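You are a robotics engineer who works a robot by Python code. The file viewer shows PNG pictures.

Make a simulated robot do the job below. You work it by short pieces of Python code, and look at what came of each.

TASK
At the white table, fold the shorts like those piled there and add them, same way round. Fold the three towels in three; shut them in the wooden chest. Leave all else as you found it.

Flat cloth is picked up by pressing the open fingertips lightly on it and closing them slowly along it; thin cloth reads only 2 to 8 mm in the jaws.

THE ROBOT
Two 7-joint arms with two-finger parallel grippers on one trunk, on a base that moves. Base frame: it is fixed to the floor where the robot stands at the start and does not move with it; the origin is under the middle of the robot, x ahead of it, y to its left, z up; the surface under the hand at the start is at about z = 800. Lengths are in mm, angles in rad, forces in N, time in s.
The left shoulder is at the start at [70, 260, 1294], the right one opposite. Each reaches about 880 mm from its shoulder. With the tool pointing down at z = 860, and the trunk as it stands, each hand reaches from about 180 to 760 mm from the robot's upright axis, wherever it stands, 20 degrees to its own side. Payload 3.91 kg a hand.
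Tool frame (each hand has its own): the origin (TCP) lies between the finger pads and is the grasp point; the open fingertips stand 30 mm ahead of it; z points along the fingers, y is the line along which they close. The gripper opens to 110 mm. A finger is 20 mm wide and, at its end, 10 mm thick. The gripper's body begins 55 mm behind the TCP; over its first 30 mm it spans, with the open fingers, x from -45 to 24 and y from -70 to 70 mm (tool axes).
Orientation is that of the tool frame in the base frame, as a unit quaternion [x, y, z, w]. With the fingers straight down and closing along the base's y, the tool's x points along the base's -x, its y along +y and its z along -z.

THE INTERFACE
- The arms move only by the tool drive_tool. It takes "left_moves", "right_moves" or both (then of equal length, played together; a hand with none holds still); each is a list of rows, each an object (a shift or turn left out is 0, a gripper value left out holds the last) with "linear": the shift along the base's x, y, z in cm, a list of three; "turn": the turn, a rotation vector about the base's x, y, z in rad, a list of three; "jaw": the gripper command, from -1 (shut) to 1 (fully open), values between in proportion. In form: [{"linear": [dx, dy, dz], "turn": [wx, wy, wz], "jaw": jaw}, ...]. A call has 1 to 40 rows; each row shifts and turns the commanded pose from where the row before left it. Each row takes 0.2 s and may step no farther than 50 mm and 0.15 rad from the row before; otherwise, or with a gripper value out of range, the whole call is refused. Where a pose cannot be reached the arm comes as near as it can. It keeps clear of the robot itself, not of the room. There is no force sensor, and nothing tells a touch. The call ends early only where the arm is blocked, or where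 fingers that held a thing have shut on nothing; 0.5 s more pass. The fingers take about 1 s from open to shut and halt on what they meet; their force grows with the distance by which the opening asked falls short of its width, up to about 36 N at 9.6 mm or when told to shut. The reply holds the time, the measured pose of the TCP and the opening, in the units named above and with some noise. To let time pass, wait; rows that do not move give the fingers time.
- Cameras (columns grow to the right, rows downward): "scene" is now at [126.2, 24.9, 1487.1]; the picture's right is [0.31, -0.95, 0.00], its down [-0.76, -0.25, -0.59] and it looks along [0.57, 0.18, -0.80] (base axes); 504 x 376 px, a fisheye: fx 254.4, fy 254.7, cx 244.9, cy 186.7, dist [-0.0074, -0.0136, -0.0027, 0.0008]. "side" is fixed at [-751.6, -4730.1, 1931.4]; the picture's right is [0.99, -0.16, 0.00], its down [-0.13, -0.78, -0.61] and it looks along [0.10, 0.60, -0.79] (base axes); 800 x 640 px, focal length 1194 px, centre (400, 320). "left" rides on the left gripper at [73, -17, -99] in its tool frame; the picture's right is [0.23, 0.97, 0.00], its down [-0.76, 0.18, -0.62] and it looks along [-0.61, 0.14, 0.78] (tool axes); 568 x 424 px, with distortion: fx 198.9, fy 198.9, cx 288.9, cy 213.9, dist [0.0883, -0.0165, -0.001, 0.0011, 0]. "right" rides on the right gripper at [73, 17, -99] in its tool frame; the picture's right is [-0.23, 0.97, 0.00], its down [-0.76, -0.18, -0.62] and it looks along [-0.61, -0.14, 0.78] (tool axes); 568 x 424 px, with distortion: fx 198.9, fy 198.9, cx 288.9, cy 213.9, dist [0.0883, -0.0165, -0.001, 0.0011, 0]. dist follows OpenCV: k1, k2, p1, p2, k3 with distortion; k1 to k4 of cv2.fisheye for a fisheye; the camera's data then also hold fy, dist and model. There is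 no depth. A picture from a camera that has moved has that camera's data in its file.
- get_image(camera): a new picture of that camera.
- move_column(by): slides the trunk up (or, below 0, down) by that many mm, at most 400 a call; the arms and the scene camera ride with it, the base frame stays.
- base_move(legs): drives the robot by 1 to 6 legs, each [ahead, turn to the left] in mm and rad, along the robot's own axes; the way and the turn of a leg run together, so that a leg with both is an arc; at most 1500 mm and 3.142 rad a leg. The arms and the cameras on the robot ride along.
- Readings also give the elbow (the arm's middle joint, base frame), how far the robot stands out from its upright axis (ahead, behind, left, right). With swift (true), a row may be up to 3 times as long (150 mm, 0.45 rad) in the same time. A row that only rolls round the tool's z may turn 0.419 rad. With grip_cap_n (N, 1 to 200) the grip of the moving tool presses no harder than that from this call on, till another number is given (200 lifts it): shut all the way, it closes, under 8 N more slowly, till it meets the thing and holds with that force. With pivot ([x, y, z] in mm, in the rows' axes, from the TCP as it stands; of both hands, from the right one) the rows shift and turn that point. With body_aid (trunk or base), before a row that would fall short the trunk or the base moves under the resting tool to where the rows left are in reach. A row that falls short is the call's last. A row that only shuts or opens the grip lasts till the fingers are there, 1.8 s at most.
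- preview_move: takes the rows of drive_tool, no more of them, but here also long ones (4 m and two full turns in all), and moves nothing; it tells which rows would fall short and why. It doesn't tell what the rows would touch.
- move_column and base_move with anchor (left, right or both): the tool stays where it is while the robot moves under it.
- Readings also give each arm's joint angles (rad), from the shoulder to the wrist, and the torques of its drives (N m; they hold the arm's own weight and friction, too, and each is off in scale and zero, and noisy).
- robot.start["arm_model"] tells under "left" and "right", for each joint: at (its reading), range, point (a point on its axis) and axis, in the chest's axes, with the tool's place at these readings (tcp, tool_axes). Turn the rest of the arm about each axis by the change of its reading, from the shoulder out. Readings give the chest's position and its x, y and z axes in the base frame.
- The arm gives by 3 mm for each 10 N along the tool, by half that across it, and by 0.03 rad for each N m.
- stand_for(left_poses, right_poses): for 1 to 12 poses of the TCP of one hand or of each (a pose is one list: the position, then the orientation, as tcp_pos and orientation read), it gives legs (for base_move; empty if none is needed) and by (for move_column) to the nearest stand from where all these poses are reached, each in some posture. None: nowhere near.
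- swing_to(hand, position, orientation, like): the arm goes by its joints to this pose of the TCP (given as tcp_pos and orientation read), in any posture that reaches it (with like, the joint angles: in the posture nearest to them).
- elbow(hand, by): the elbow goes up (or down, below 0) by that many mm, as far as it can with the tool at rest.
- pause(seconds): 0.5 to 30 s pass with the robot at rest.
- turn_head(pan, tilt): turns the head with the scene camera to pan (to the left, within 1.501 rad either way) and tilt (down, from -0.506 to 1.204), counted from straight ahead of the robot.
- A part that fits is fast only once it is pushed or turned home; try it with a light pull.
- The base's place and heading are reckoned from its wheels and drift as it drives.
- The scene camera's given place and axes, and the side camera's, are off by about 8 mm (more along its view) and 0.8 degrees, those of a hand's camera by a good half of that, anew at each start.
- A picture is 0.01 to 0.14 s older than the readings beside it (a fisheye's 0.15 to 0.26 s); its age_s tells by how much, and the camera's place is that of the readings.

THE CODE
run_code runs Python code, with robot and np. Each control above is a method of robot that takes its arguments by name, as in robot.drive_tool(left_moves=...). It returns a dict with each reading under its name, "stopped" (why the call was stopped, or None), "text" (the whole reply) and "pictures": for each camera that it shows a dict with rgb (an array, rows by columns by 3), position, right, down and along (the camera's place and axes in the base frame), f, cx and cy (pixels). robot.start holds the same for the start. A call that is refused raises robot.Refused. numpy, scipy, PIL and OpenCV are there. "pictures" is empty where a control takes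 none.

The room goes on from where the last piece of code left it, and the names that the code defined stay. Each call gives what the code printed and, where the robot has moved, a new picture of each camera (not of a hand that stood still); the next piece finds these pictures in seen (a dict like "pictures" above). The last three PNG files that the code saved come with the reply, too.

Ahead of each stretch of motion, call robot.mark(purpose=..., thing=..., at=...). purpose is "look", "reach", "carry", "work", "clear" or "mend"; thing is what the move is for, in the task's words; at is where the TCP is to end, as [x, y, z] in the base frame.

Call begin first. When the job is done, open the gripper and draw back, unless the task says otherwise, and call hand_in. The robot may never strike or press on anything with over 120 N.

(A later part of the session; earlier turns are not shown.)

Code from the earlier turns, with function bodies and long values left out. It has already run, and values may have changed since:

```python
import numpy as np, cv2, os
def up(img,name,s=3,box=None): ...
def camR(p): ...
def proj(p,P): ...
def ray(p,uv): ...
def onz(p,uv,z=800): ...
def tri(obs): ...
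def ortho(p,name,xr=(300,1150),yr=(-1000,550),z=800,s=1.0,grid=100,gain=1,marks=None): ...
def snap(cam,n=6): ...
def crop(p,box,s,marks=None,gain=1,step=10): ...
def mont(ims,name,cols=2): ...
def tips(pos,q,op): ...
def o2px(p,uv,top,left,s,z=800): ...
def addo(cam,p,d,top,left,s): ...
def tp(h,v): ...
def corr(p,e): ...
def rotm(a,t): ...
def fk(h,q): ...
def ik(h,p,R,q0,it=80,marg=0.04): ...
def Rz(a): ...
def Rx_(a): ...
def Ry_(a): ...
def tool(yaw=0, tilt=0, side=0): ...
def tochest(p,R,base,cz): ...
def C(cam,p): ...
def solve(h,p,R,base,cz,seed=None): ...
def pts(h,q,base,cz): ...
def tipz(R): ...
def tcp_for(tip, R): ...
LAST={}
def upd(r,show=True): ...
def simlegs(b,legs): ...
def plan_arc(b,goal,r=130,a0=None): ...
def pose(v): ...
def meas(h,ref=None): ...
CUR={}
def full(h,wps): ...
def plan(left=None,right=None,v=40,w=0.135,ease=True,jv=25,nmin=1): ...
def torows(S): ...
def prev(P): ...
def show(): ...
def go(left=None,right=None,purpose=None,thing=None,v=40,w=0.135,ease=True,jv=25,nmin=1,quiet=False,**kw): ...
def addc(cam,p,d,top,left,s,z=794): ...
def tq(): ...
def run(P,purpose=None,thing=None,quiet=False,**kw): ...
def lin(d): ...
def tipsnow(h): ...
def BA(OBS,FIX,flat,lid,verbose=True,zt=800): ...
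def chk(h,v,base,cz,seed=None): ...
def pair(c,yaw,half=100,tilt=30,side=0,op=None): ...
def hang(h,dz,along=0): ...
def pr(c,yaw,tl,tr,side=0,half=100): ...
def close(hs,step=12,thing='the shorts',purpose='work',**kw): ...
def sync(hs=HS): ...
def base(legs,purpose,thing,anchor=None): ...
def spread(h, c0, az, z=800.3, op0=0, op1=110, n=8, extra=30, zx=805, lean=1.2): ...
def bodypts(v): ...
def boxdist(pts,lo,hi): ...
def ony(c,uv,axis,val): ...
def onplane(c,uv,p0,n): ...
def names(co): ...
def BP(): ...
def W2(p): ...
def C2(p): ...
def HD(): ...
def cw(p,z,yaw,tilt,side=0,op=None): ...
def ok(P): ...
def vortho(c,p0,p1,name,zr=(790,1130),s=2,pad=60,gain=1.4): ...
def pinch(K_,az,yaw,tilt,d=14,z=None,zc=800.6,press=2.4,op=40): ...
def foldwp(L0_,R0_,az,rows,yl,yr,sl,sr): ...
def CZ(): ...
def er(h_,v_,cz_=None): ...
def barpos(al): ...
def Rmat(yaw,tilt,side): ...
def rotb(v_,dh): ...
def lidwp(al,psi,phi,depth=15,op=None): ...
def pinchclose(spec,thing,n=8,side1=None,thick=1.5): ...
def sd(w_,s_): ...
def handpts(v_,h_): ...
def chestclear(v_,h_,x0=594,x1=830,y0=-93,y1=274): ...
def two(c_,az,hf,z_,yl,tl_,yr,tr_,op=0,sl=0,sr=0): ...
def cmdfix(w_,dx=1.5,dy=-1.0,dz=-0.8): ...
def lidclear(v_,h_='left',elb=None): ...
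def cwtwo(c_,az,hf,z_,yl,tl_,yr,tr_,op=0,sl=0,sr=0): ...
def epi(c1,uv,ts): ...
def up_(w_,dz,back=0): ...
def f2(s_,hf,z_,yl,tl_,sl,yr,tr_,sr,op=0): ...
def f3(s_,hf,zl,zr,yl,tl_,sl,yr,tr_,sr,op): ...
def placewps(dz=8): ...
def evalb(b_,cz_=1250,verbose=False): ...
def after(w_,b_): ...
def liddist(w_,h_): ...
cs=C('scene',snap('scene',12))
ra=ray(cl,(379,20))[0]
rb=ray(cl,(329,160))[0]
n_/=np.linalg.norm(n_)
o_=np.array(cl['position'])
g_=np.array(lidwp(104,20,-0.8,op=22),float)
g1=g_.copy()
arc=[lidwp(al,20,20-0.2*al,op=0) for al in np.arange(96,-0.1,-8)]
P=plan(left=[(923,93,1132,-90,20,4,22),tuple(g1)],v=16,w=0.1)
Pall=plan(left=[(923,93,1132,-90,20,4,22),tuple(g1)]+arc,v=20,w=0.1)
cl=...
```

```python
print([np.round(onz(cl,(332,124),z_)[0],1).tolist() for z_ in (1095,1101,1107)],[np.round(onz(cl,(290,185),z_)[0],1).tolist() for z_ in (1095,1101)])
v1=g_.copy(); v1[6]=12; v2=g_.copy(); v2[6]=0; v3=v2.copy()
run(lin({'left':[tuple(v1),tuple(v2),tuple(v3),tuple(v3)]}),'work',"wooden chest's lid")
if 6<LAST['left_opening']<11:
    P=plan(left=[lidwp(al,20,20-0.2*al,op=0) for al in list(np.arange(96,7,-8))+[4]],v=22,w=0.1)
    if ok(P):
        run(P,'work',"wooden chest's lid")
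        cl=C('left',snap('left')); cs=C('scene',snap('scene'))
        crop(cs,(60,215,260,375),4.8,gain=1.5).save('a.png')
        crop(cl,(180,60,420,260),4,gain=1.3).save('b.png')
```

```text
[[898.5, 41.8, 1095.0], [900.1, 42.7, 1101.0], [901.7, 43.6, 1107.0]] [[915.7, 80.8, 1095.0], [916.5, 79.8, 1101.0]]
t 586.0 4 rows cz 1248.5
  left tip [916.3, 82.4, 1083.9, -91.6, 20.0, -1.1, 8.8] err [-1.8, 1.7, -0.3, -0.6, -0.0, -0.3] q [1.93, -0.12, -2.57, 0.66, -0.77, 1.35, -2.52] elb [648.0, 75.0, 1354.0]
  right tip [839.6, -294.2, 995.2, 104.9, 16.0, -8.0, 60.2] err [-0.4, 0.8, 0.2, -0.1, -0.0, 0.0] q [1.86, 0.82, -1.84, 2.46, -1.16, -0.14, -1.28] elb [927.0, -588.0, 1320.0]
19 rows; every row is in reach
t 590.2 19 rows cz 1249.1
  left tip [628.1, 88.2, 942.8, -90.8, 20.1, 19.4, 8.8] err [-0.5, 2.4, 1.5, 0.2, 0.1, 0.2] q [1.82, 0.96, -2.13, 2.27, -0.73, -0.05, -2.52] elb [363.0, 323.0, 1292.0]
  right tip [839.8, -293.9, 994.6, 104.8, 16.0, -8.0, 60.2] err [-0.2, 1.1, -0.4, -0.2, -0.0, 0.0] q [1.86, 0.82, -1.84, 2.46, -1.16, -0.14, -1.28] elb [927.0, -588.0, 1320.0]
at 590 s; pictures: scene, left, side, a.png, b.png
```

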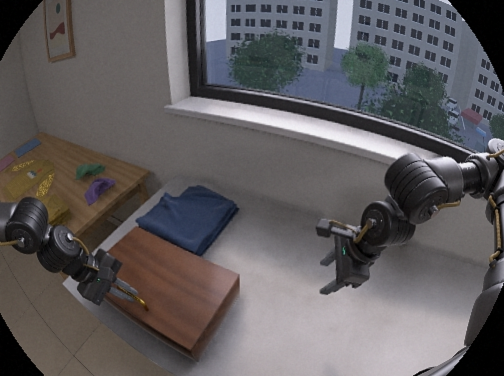

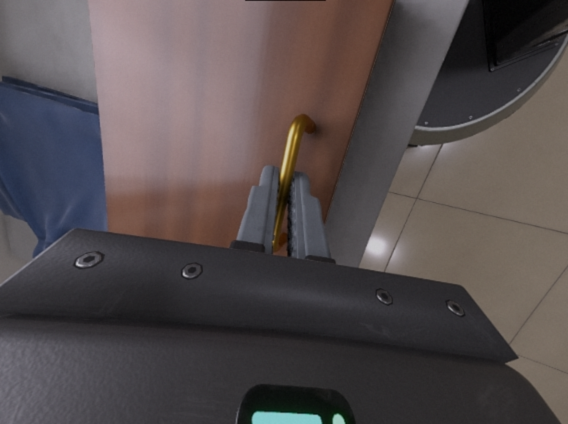

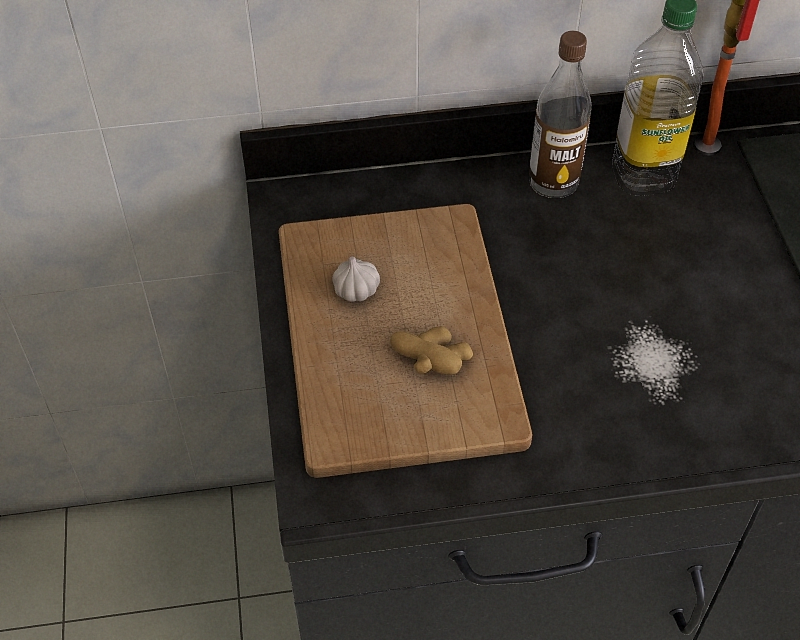

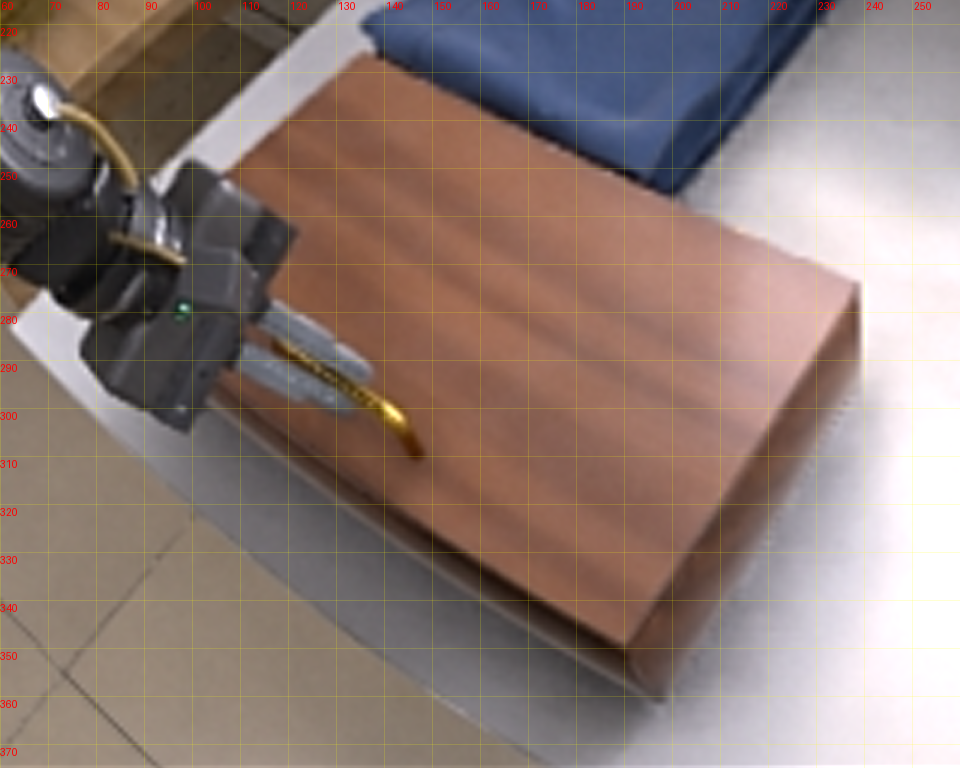

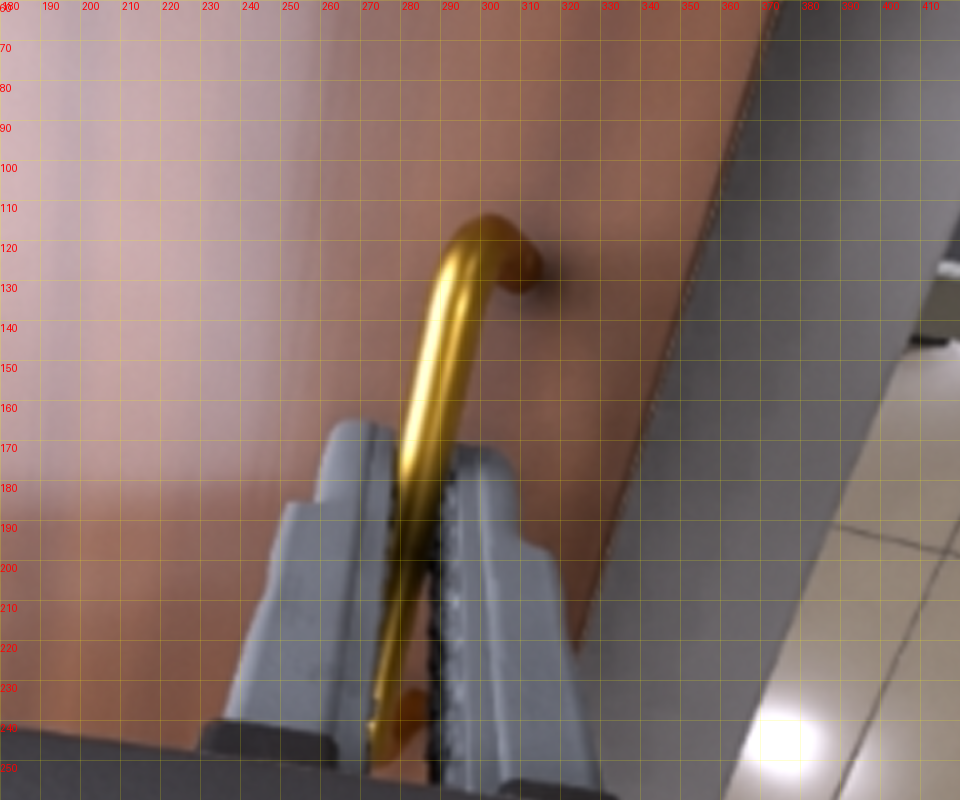

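```python
run(lin({'left':[lidwp(al,20,20-0.2*max(al,0),op=0) for al in (2.6,1.4,0.5,-0.2)]}),'work',"wooden chest's lid")
cs=C('scene',snap('scene')); crop(cs,(140,260,250,370),8,gain=1.6).save('a.png')
print(LAST.get('left_joint torques',[k for k in LAST if 'torq' in k]))
```

```text
t 591.2 4 rows cz 1249.3
  left tip [625.4, 88.2, 930.2, -90.9, 20.2, 19.8, 8.8] err [-0.2, 2.4, 4.2, 0.1, 0.2, -0.2] q [1.78, 0.97, -2.13, 2.26, -0.71, -0.08, -2.56] elb [361.0, 324.0, 1282.0]
  right tip [839.5, -294.4, 994.8, 104.9, 16.0, -8.0, 60.2] err [-0.5, 0.6, -0.2, -0.1, -0.0, 0.0] q [1.85, 0.82, -1.84, 2.46, -1.16, -0.14, -1.28] elb [927.0, -588.0, 1320.0]
[12.08, -0.77, 6.13, 1.79, 0.71, 0.54, 0.59]
at 591 s; pictures: scene, left, side, a.png
```

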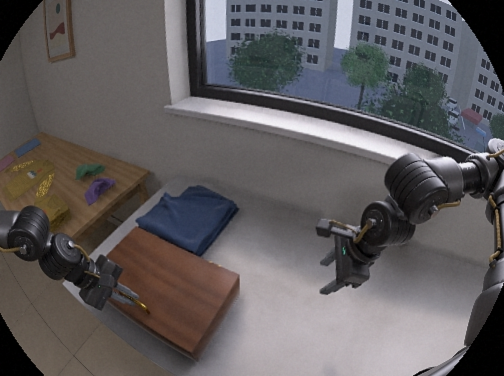

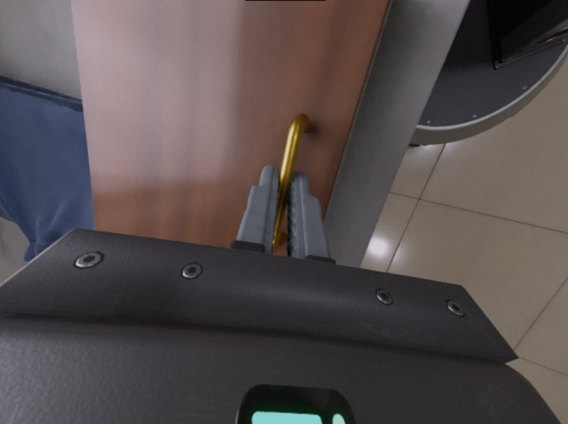

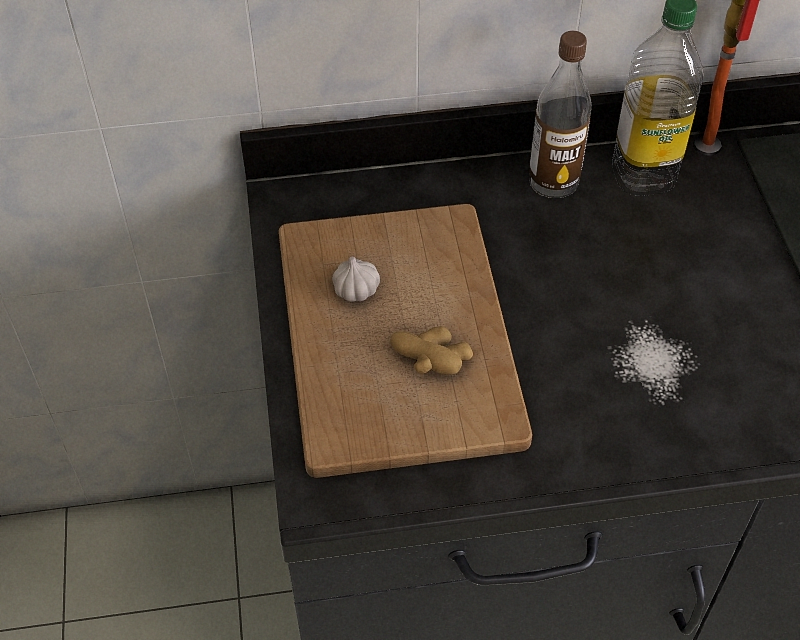

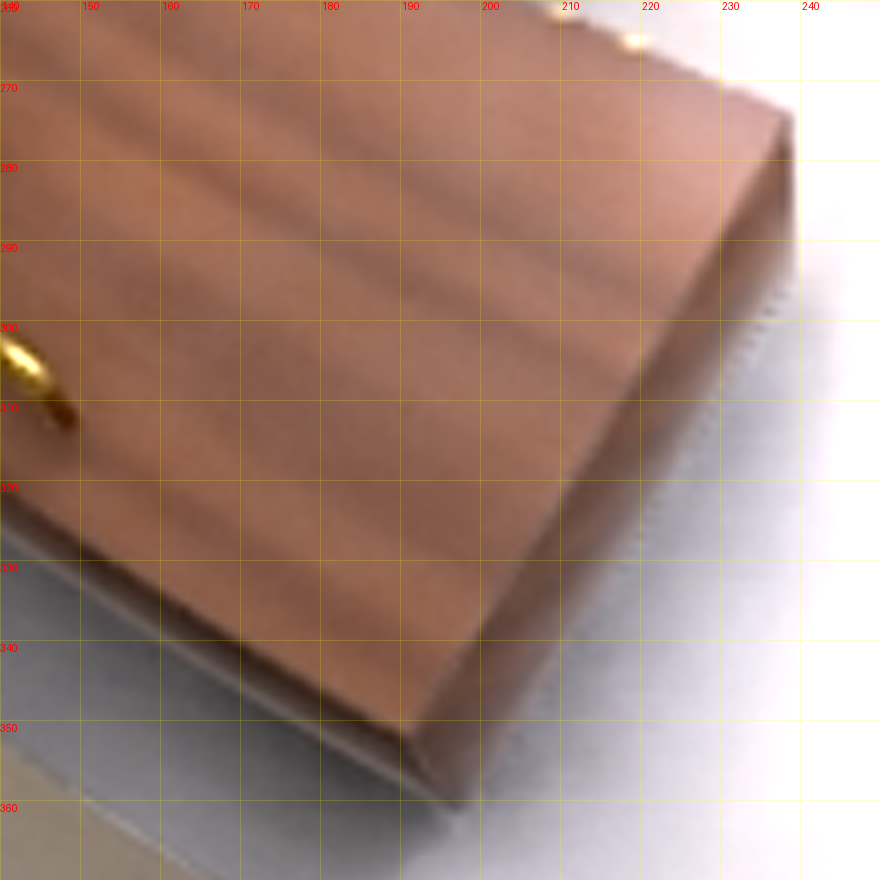

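```python
v_=CUR['left'].copy(); v_[2]+=3; v_[1]+=2; a_=v_.copy(); a_[6]=16; b_=v_.copy(); b_[6]=26; b_[2]+=1
run(lin({'left':[tuple(a_),tuple(b_),tuple(b_)]}),'clear',"wooden chest's lid",quiet=True)
w1=list(up_(b_,0,45)); w1[6]=30
P=plan(left=[tuple(w1),(600,165,1060,-88,18,14,60)],v=30,w=0.1)
if ok(P):
    run(P,'clear',"wooden chest's lid")
    cl=C('left',snap('left')); cs=C('scene',snap('scene',10))
    crop(cs,(60,165,280,376),4.5,gain=1.5).save('a.png')
    ortho(cs,'b.png',xr=(540,1200),yr=(-200,420),z=830,s=1.4,grid=50,gain=1.5)
```

```text
7 rows; every row is in reach
t 593.7 7 rows cz 1249.5
  left tip [599.3, 166.4, 1060.0, -87.9, 18.0, 14.2, 59.8] err [-0.7, 1.4, 0.0, 0.1, -0.0, 0.2] q [2.2, 1.09, -2.1, 2.19, -1.04, 0.37, -2.5] elb [293.0, 315.0, 1354.0]
  right tip [839.7, -294.3, 994.5, 104.8, 16.0, -8.0, 60.2] err [-0.3, 0.7, -0.5, -0.2, -0.0, 0.0] q [1.85, 0.82, -1.84, 2.46, -1.16, -0.14, -1.28] elb [927.0, -588.0, 1320.0]
at 594 s; pictures: scene, left, side, a.png, b.png
```

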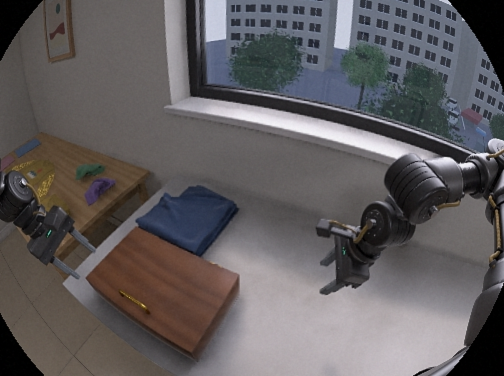

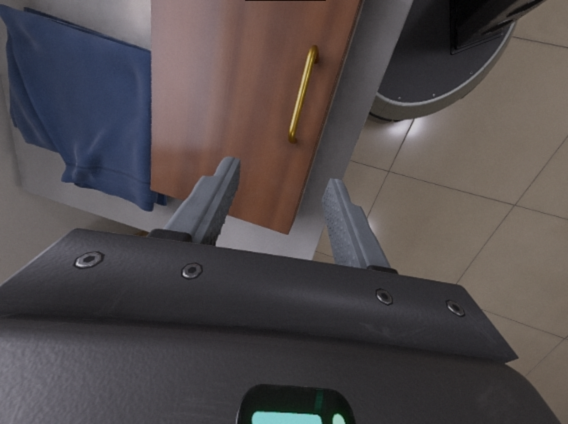

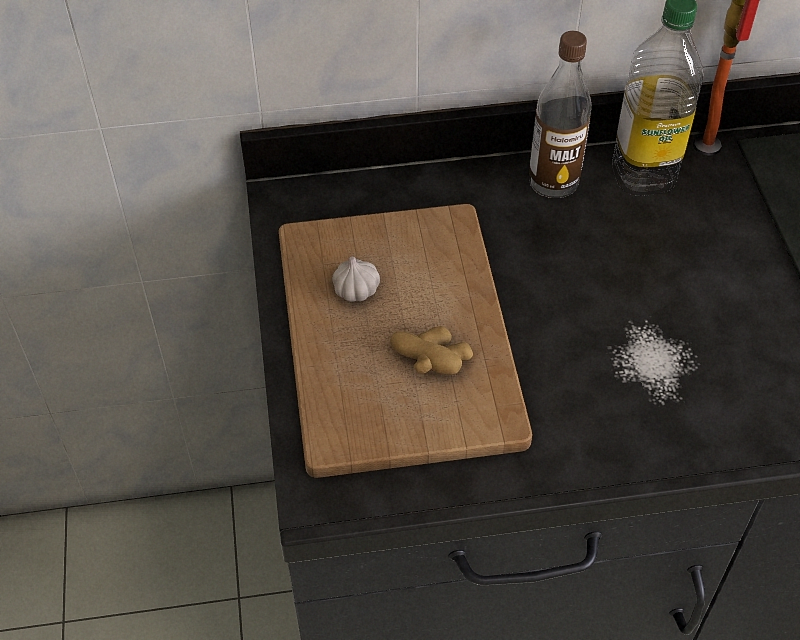

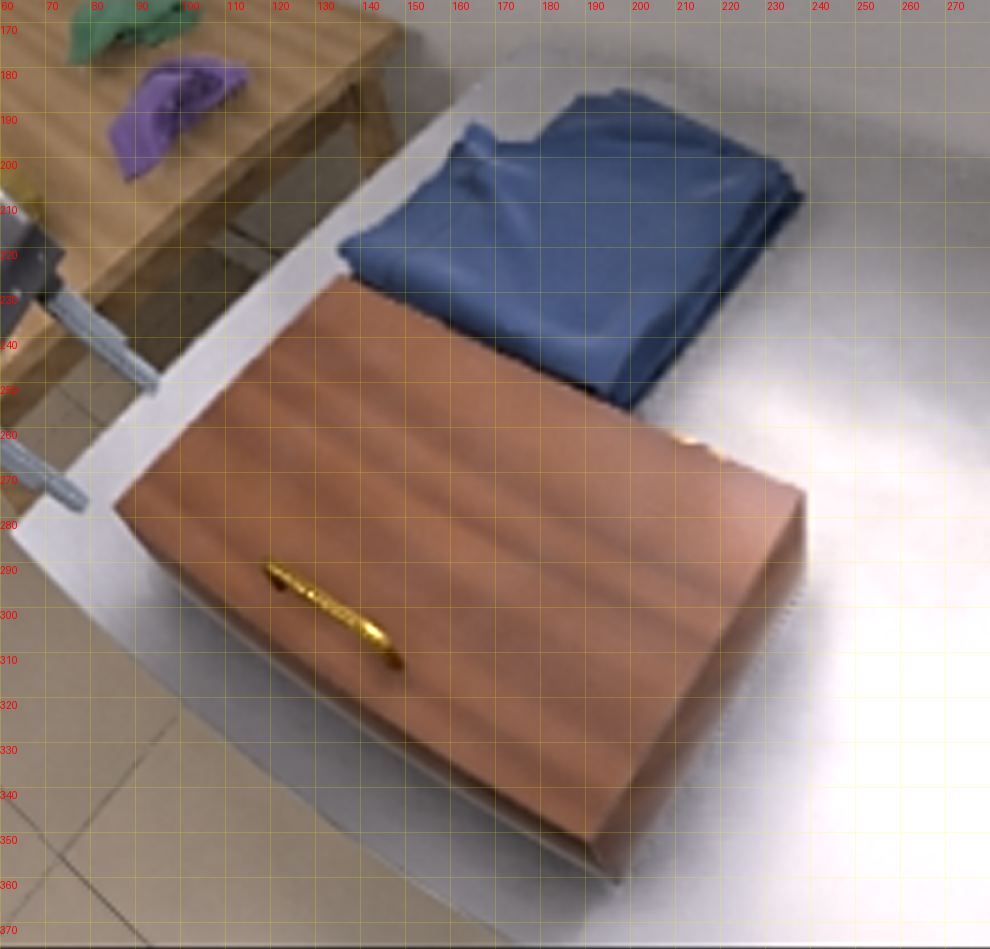

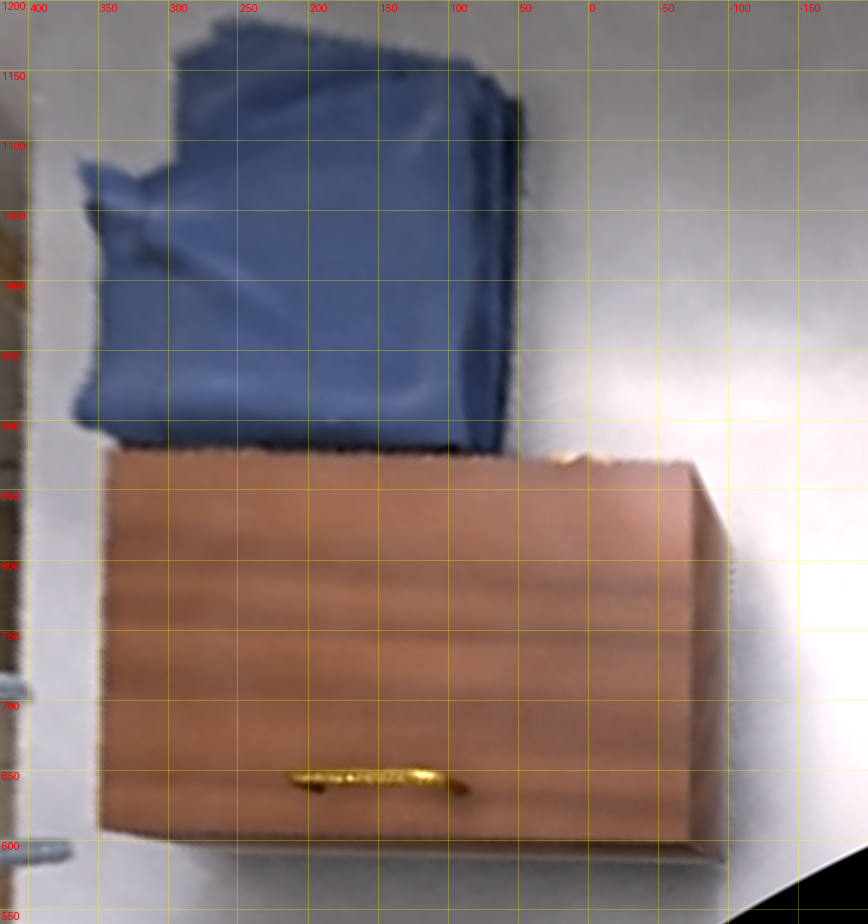

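```python
print('near-left',tri([(cl,(289,234)),(cs,(85.5,278))]))
print('far-left',tri([(cl,(151,190)),(cs,(135,226))]))
print('bar ends',tri([(cl,(314,47)),(cs,(144,306))]),tri([(cl,(292,137)),(cs,(119,291))]))
crop(cl,(130,0,420,260),3.2,gain=1.3).save('a.png')
```

```text
near-left (array([594.64845837, 273.45194889, 908.30570571]), [0.9, 0.9])
far-left (array([831.29641998, 272.55141121, 907.38469817]), [0.6, 0.6])
bar ends (array([620.91713589,  49.75984186, 940.80534909]), [1.0, 1.0]) (array([620.49463813, 135.18628249, 935.2799201 ]), [0.8, 0.8])
at 594 s; pictures: a.png
```

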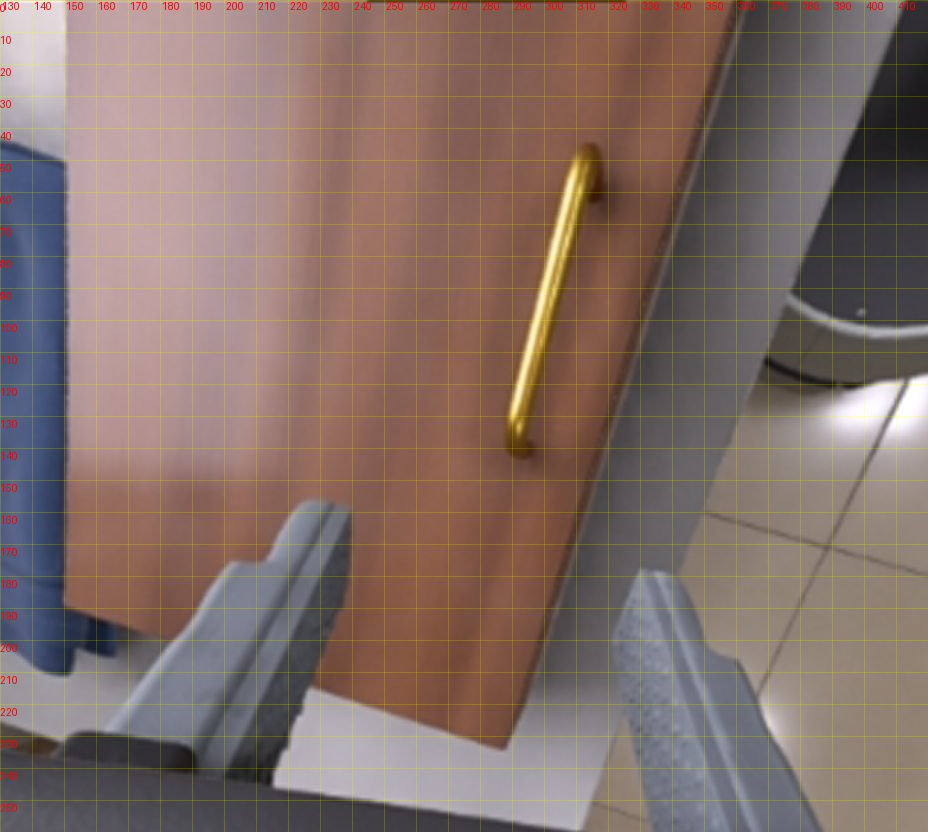

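Request:
hand_in()

```text
Handed in.
```

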